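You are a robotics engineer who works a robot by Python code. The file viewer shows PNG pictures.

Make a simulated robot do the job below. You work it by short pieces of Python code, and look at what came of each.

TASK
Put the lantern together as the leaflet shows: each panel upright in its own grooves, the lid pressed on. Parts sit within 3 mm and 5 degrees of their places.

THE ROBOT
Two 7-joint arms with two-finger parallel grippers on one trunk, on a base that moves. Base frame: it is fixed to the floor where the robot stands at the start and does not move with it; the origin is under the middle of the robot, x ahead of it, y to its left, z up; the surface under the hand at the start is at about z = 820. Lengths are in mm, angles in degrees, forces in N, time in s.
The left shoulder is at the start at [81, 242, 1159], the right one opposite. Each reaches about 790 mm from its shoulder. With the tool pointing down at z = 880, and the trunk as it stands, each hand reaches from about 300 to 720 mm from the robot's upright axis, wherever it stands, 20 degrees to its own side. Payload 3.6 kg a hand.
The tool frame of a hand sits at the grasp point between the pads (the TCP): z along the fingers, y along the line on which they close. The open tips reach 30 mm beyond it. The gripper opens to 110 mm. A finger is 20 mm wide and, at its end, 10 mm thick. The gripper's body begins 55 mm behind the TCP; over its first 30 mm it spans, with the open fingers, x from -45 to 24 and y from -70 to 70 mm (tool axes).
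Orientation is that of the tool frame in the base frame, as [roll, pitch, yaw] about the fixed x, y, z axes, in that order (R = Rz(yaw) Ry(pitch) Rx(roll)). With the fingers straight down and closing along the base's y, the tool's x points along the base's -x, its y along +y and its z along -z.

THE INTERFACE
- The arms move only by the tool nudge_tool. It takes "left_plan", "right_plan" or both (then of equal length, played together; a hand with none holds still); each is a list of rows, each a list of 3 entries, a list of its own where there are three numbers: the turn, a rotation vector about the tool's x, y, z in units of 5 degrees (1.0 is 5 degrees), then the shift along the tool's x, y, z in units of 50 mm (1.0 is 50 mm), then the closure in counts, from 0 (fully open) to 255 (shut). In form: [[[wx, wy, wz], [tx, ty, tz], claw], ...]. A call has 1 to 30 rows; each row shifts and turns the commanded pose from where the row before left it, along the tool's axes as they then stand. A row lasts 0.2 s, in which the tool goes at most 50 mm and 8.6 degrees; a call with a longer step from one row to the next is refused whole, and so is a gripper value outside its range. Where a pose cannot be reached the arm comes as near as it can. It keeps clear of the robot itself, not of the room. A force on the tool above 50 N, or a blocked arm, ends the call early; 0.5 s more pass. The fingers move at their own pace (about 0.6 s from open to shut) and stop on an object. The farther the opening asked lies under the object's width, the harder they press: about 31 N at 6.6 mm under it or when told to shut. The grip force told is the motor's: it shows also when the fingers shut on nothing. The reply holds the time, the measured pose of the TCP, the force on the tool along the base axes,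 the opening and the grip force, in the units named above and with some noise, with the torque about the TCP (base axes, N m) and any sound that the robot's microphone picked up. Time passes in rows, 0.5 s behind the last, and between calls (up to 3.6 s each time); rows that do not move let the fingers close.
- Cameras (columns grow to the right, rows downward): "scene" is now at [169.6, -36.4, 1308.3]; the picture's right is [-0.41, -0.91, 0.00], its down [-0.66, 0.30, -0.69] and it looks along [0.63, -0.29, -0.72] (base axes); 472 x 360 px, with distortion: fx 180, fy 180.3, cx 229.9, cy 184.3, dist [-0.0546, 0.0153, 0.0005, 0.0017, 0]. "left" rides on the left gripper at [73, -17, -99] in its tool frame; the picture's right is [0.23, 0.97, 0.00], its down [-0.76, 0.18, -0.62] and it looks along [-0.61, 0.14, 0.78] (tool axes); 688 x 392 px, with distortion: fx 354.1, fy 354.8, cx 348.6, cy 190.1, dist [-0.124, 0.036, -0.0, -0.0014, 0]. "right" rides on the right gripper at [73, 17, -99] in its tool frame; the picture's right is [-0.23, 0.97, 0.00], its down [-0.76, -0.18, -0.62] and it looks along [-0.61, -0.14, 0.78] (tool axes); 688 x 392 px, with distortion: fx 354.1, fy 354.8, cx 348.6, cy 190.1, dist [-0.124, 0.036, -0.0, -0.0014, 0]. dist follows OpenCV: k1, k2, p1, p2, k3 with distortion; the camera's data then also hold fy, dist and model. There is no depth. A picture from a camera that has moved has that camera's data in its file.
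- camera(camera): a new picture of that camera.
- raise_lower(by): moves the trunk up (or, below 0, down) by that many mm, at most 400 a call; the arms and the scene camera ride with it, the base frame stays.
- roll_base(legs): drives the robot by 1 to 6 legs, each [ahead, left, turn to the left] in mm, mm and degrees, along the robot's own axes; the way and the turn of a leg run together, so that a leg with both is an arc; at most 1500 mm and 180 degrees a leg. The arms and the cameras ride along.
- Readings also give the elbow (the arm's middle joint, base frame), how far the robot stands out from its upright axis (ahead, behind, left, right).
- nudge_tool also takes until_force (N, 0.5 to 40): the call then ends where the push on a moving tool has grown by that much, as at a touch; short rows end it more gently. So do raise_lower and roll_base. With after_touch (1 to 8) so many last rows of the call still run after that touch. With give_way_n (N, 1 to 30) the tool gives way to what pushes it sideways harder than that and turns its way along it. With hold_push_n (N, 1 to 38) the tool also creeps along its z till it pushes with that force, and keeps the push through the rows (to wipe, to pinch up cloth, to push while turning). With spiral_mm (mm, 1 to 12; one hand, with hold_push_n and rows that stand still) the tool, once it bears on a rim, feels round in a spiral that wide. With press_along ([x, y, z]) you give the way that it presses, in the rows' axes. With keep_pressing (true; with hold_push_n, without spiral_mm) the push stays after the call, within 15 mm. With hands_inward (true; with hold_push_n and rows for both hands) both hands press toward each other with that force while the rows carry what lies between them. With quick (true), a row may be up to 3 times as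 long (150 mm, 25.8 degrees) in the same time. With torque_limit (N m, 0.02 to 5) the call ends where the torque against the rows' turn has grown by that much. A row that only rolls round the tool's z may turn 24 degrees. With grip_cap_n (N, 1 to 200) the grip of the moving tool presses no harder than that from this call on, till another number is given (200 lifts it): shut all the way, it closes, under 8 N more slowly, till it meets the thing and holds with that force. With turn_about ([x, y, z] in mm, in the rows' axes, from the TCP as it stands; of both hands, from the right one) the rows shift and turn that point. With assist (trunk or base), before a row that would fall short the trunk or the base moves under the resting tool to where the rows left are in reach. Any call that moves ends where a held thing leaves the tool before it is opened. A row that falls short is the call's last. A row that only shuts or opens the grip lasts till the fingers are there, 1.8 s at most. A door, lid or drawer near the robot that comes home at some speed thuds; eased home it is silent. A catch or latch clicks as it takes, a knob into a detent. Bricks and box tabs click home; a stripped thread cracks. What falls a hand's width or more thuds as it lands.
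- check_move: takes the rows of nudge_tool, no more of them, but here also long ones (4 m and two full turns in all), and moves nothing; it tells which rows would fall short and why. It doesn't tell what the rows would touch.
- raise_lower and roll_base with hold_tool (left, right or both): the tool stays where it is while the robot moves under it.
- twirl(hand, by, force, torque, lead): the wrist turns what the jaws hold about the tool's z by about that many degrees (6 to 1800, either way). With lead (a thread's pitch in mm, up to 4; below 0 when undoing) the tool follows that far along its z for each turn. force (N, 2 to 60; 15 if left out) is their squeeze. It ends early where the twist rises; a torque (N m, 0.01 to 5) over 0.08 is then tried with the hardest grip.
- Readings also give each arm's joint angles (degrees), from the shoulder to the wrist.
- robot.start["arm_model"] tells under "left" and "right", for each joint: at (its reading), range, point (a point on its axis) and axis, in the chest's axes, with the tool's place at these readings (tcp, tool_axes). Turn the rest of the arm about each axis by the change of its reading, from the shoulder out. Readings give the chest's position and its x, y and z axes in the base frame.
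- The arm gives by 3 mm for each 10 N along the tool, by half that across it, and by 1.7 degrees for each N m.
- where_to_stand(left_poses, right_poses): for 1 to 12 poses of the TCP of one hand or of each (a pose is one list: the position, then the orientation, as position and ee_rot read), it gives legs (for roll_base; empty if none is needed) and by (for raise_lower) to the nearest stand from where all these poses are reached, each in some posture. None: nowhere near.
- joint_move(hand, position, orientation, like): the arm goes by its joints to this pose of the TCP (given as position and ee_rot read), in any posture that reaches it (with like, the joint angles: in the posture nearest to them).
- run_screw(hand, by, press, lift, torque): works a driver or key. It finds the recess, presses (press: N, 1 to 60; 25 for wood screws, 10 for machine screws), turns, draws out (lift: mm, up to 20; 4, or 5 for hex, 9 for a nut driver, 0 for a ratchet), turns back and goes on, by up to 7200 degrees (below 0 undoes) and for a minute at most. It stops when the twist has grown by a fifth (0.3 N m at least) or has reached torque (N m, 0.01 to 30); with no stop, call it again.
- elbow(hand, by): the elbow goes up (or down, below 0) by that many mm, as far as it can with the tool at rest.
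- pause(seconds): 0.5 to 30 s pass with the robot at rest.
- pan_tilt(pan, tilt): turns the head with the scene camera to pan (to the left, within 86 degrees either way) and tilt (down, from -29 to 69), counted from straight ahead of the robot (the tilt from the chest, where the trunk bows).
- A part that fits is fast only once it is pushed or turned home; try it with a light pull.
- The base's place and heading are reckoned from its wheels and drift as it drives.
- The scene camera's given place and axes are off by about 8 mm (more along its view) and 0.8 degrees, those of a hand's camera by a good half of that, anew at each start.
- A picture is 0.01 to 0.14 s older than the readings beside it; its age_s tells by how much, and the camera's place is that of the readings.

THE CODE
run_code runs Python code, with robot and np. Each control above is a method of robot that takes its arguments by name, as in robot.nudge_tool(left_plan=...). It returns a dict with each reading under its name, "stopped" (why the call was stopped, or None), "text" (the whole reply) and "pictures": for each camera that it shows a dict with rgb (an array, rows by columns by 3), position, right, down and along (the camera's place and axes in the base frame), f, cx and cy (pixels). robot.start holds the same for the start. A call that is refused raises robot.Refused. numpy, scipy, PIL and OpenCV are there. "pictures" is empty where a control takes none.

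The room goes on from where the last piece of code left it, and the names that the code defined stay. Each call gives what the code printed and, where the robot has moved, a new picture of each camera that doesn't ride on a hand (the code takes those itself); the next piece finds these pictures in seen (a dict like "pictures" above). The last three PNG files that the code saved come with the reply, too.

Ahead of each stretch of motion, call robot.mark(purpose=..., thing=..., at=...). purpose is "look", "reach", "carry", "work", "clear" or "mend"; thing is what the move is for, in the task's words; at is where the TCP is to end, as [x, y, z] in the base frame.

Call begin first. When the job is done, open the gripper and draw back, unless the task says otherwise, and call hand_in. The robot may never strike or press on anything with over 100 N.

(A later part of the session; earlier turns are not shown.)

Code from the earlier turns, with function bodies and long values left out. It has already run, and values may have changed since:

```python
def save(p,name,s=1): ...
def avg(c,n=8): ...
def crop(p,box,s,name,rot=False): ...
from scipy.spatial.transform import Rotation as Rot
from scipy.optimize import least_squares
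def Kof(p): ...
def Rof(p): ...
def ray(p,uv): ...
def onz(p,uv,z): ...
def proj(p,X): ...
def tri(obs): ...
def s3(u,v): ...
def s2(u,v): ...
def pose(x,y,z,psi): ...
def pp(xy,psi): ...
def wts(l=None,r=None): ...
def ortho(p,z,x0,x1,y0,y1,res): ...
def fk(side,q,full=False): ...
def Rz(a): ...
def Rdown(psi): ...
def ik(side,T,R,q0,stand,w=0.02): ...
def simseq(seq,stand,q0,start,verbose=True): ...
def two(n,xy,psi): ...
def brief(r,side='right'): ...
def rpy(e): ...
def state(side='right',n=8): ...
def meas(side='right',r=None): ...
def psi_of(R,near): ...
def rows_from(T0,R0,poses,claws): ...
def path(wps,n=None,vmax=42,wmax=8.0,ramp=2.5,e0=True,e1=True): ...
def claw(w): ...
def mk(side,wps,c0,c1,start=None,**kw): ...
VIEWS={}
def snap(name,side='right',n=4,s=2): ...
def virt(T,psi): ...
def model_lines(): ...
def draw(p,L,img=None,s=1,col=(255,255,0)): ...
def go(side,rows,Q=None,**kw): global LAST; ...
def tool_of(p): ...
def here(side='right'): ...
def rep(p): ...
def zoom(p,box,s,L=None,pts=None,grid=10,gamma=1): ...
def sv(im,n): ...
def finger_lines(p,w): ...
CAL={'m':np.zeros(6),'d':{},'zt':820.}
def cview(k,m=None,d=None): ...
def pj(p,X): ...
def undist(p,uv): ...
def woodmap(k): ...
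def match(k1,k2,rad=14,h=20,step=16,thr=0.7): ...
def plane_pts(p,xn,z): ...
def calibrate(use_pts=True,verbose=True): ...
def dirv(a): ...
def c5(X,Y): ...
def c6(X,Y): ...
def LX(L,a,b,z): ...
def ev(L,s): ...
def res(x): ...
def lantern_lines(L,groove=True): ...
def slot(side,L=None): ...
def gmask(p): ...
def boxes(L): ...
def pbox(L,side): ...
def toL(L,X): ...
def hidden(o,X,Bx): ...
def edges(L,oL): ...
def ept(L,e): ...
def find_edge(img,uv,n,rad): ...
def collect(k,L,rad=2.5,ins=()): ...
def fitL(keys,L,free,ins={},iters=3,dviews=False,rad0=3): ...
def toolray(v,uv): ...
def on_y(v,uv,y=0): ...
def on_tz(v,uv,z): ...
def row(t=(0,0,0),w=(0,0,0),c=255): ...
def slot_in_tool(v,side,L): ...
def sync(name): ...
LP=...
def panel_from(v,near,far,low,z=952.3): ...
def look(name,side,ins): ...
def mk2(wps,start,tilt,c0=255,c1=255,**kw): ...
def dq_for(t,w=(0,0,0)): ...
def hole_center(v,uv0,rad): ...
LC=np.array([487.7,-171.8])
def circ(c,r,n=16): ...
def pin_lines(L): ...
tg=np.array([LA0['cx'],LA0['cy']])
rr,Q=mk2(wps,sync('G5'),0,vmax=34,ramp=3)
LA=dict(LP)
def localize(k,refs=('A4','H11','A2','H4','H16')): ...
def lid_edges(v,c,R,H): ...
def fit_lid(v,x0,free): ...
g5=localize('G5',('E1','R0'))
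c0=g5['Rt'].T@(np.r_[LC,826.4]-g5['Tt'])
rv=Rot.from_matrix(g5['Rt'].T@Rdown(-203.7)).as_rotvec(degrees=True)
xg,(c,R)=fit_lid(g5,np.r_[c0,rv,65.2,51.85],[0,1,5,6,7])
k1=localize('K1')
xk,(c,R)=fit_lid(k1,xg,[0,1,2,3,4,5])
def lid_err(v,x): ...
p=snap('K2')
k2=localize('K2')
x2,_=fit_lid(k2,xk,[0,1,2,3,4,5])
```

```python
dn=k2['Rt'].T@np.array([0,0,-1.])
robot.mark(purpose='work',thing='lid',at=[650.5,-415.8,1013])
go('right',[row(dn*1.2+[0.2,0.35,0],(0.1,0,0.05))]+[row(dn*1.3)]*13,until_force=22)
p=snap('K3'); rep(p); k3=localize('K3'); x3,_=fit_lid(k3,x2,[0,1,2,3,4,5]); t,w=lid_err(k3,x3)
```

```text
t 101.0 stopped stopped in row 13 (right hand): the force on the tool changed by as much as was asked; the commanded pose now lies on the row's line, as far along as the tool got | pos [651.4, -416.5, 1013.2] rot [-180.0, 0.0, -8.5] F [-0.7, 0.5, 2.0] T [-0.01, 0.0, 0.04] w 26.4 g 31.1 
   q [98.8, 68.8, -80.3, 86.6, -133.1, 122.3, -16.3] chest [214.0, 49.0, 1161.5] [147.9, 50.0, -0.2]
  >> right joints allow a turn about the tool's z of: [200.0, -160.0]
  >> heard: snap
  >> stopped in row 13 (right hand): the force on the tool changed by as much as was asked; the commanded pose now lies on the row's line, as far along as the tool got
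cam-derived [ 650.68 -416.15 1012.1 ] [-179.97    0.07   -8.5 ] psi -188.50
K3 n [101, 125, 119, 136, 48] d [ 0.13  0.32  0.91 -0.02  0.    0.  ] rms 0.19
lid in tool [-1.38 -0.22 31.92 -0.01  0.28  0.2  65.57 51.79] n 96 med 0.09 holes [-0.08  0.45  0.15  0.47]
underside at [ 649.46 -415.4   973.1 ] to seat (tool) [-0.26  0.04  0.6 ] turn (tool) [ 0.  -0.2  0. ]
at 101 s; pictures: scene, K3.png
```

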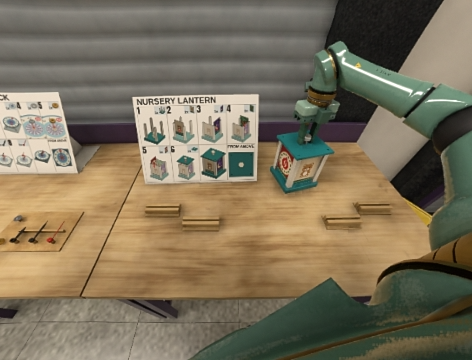

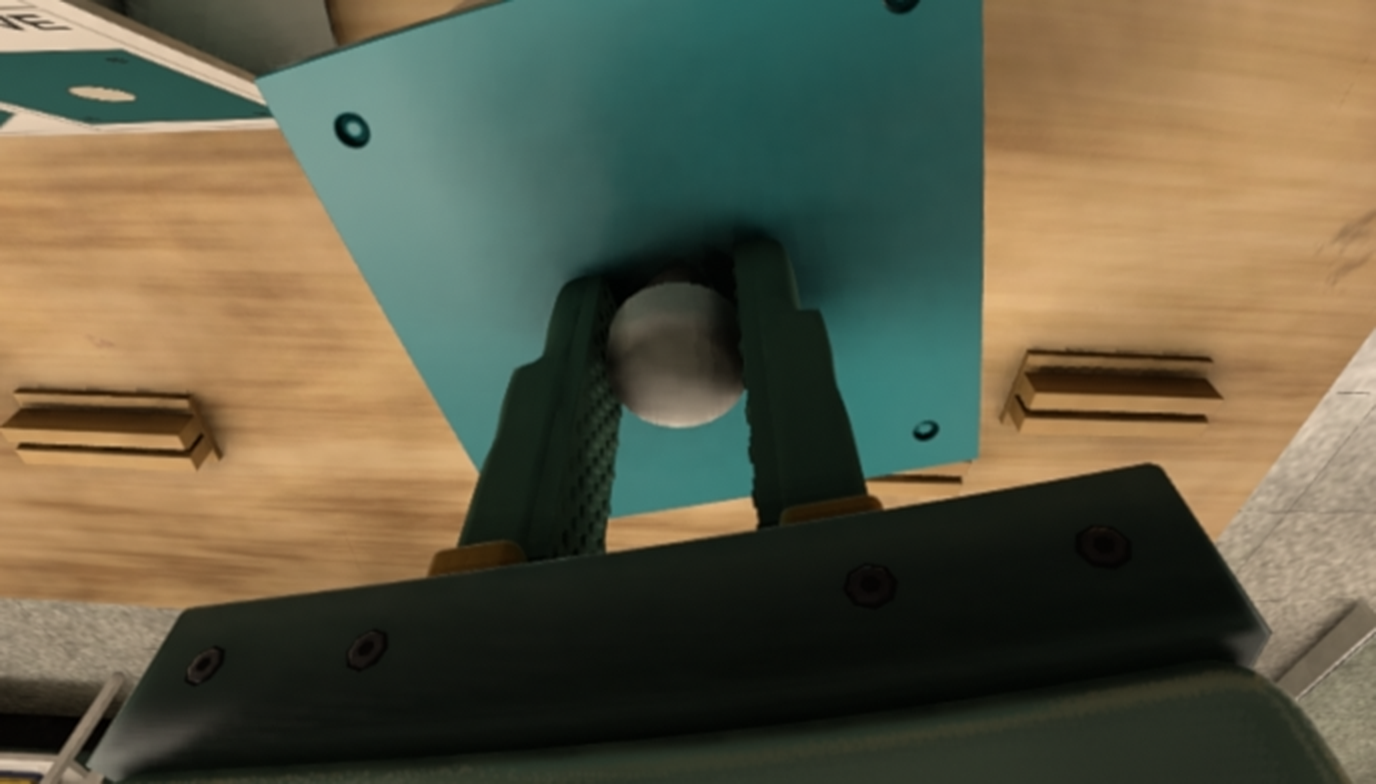

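```python
robot.mark(purpose='work',thing='lid',at=[650.7,-416,1015.5])
go('right',[row(-dn*0.6)]*5+[row()]*3,until_force=5)
p=snap('K4'); rep(p); k4=localize('K4'); x4,_=fit_lid(k4,x3,[0,1,2,3,4,5]); t,w=lid_err(k4,x4)
sv(np.hstack([zoom(cview(k),(160,48,194,82),14,grid=0) for k in('K2','K3','K4')]),'a.png')
```

```text
t 102.6 stopped stopped in row 5 (right hand): the force on the tool changed by as much as was asked; the commanded pose now lies on the row's line, as far along as the tool got | pos [651.4, -416.5, 1013.2] rot [-180.0, 0.0, -8.5] F [1.0, -0.3, -2.3] T [-0.05, 0.02, 0.0] w 26.4 g 30.9 
   q [98.8, 68.9, -80.3, 86.8, -133.1, 122.4, -16.1] chest [213.5, 48.5, 1162.5] [148.0, 49.9, -0.2]
  >> right joints allow a turn about the tool's z of: [200.0, -160.0]
  >> stopped in row 5 (right hand): the force on the tool changed by as much as was asked; the commanded pose now lies on the row's line, as far along as the tool got
cam-derived [ 650.68 -416.15 1012.1 ] [-179.97    0.07   -8.5 ] psi -188.50
K4 n [101, 125, 119, 136, 48] d [ 0.15  0.36  0.9  -0.03  0.01  0.  ] rms 0.19
lid in tool [-1.37 -0.21 31.92  0.01  0.29  0.19 65.57 51.79] n 96 med 0.07 holes [-0.04  0.47  0.14  0.32]
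underside at [ 649.49 -415.38  973.08] to seat (tool) [-0.28  0.07  0.59] turn (tool) [-0.01 -0.21  0.01]
at 103 s; pictures: scene, K4.png, a.png
```

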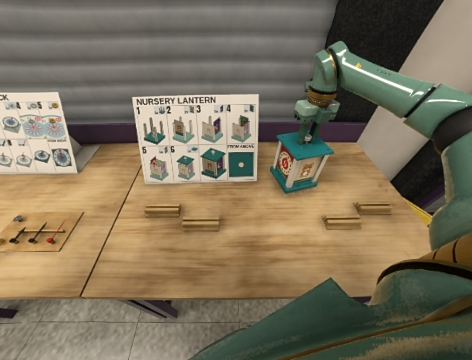

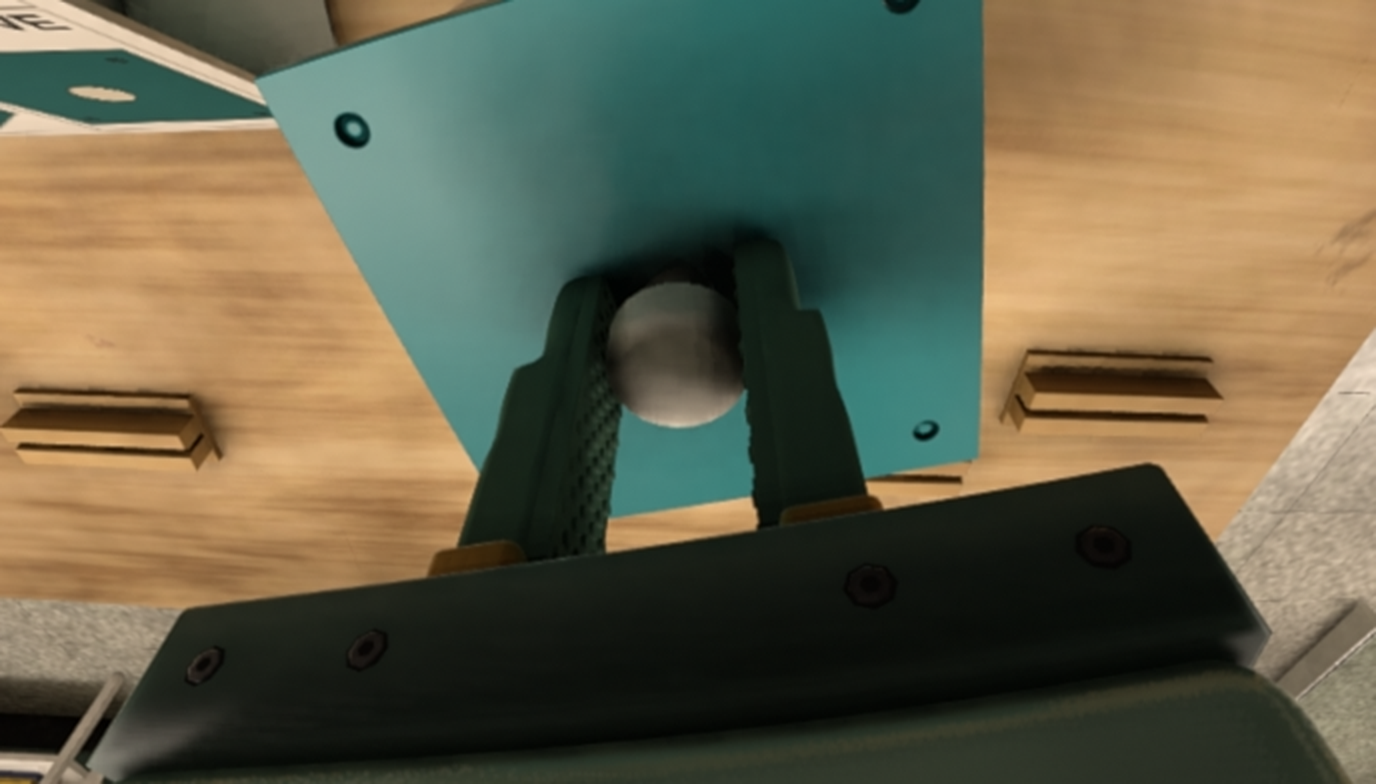

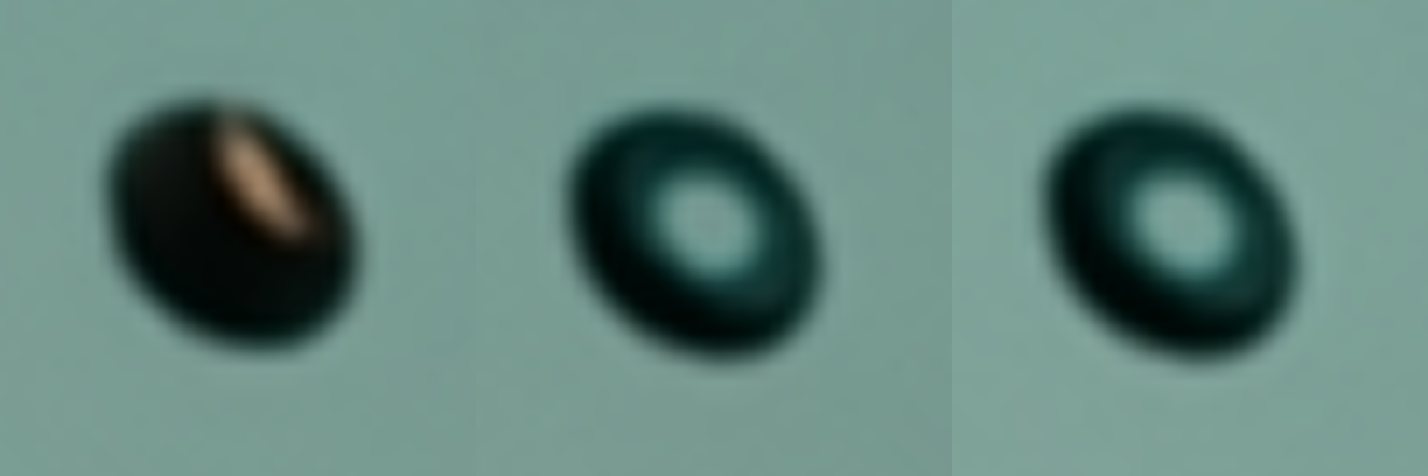

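```python
T,R=k4['Tt'],k4['Rt']
rr,Q=mk('right',[[*T[:2],1050,-188.5],[615,-420,1095,-186],[520,-440,1110,-180]],claw(56),0,start=(T,R),vmax=40,ramp=2.5)
rr=[row(c=claw(56))]+rr
ck=robot.check_move(right_plan=rr)['text']; print(len(rr),ck)
assert ck.startswith('every row')
robot.mark(purpose='clear',thing='lid',at=[520,-440,1110])
go('right',rr,Q)
SF=avg('scene',8); crop(SF,(255,115,350,205),11,'a.png'); save(SF,'s.png',3)
```

```text
9 every row is in reach
t 105.0 stopped None | pos [520.7, -439.3, 1110.6] rot [179.9, 0.1, -0.4] F [-0.9, 0.0, -0.2] T [-0.01, 0.01, 0.02] w 109.7 g 0.1 
   q [122.5, 87.9, -86.3, 106.9, -146.1, 154.0, -44.0] chest [213.1, 48.7, 1162.5] [148.0, 49.9, -0.2]
  >> right joints allow a turn about the tool's z of: [210.0, -130.0]
at 105 s; pictures: scene, a.png, s.png
```

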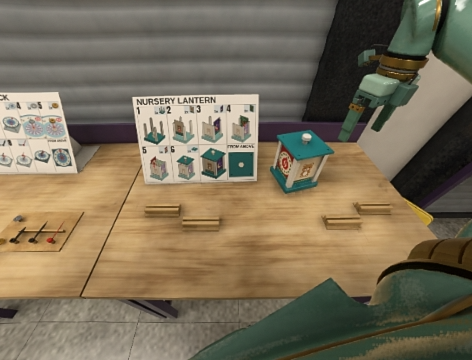

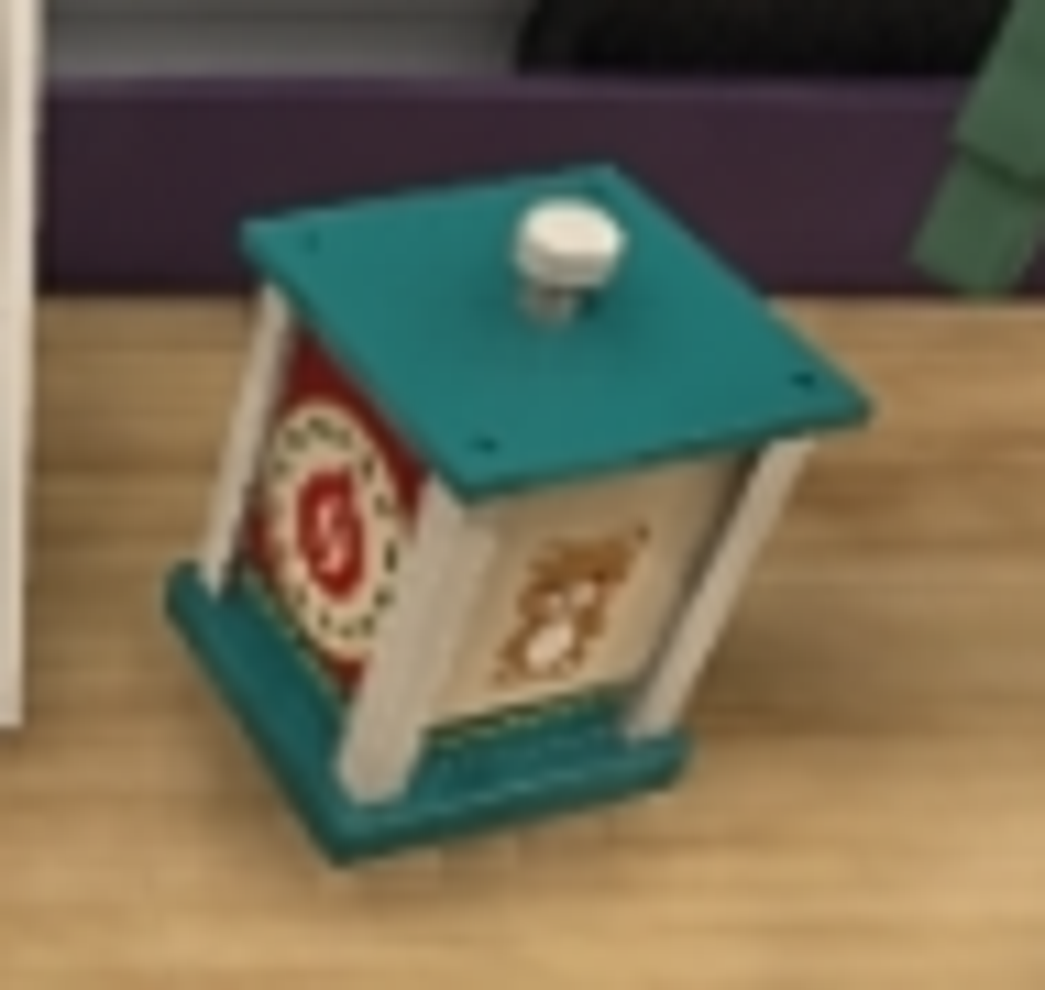

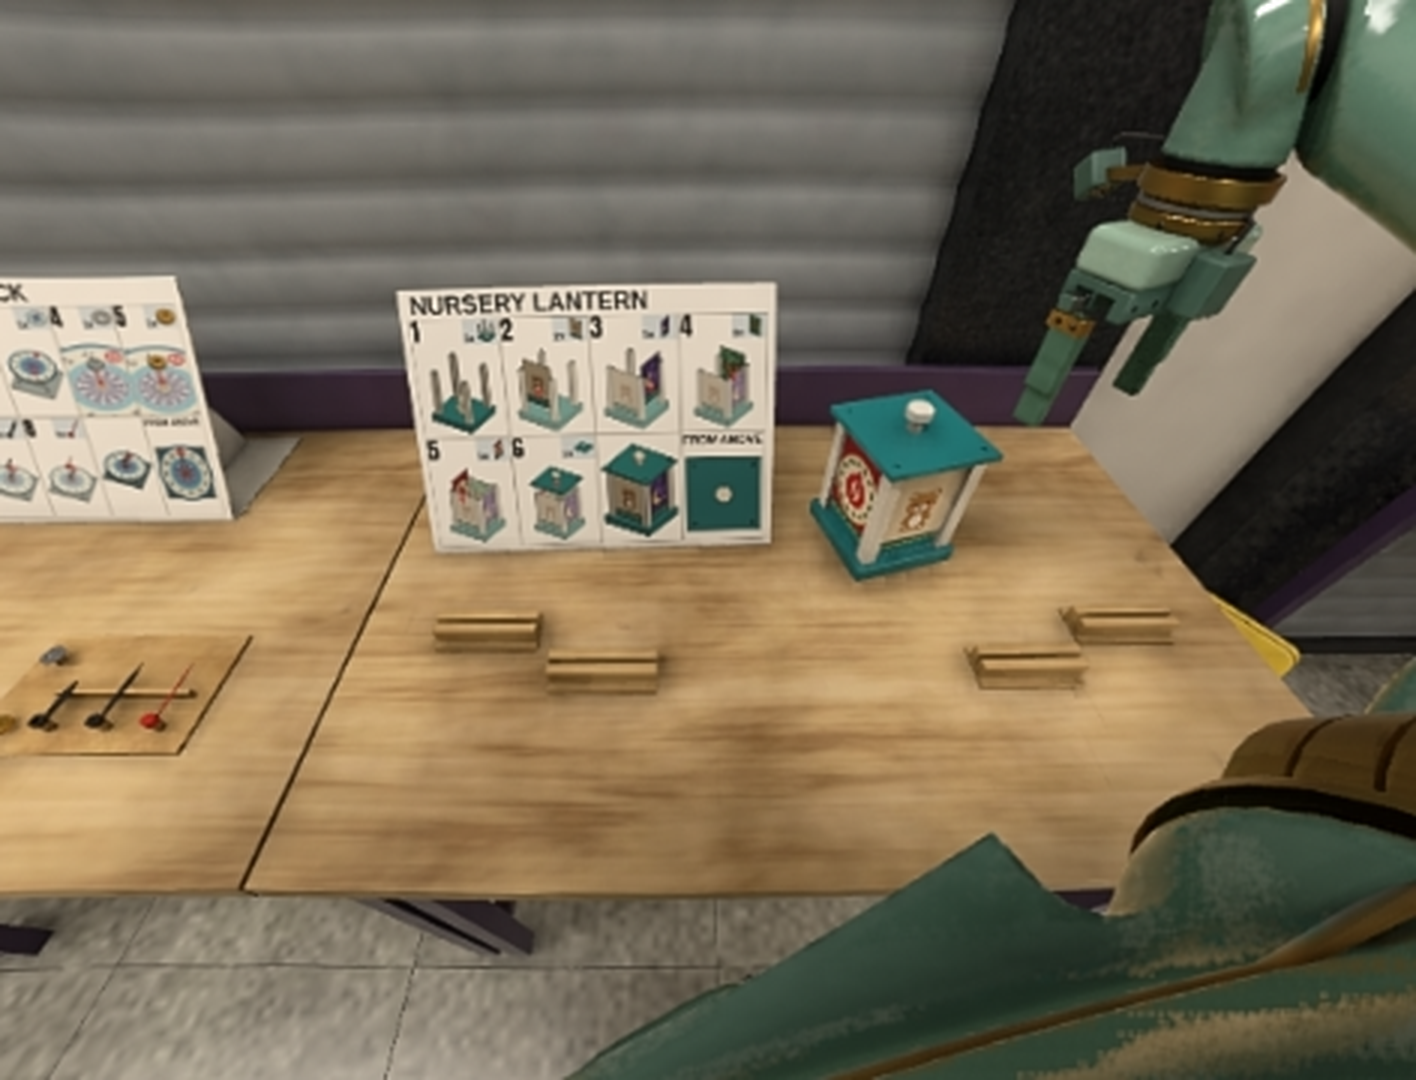

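Request:
hand_in()

```text
Handed in.
```

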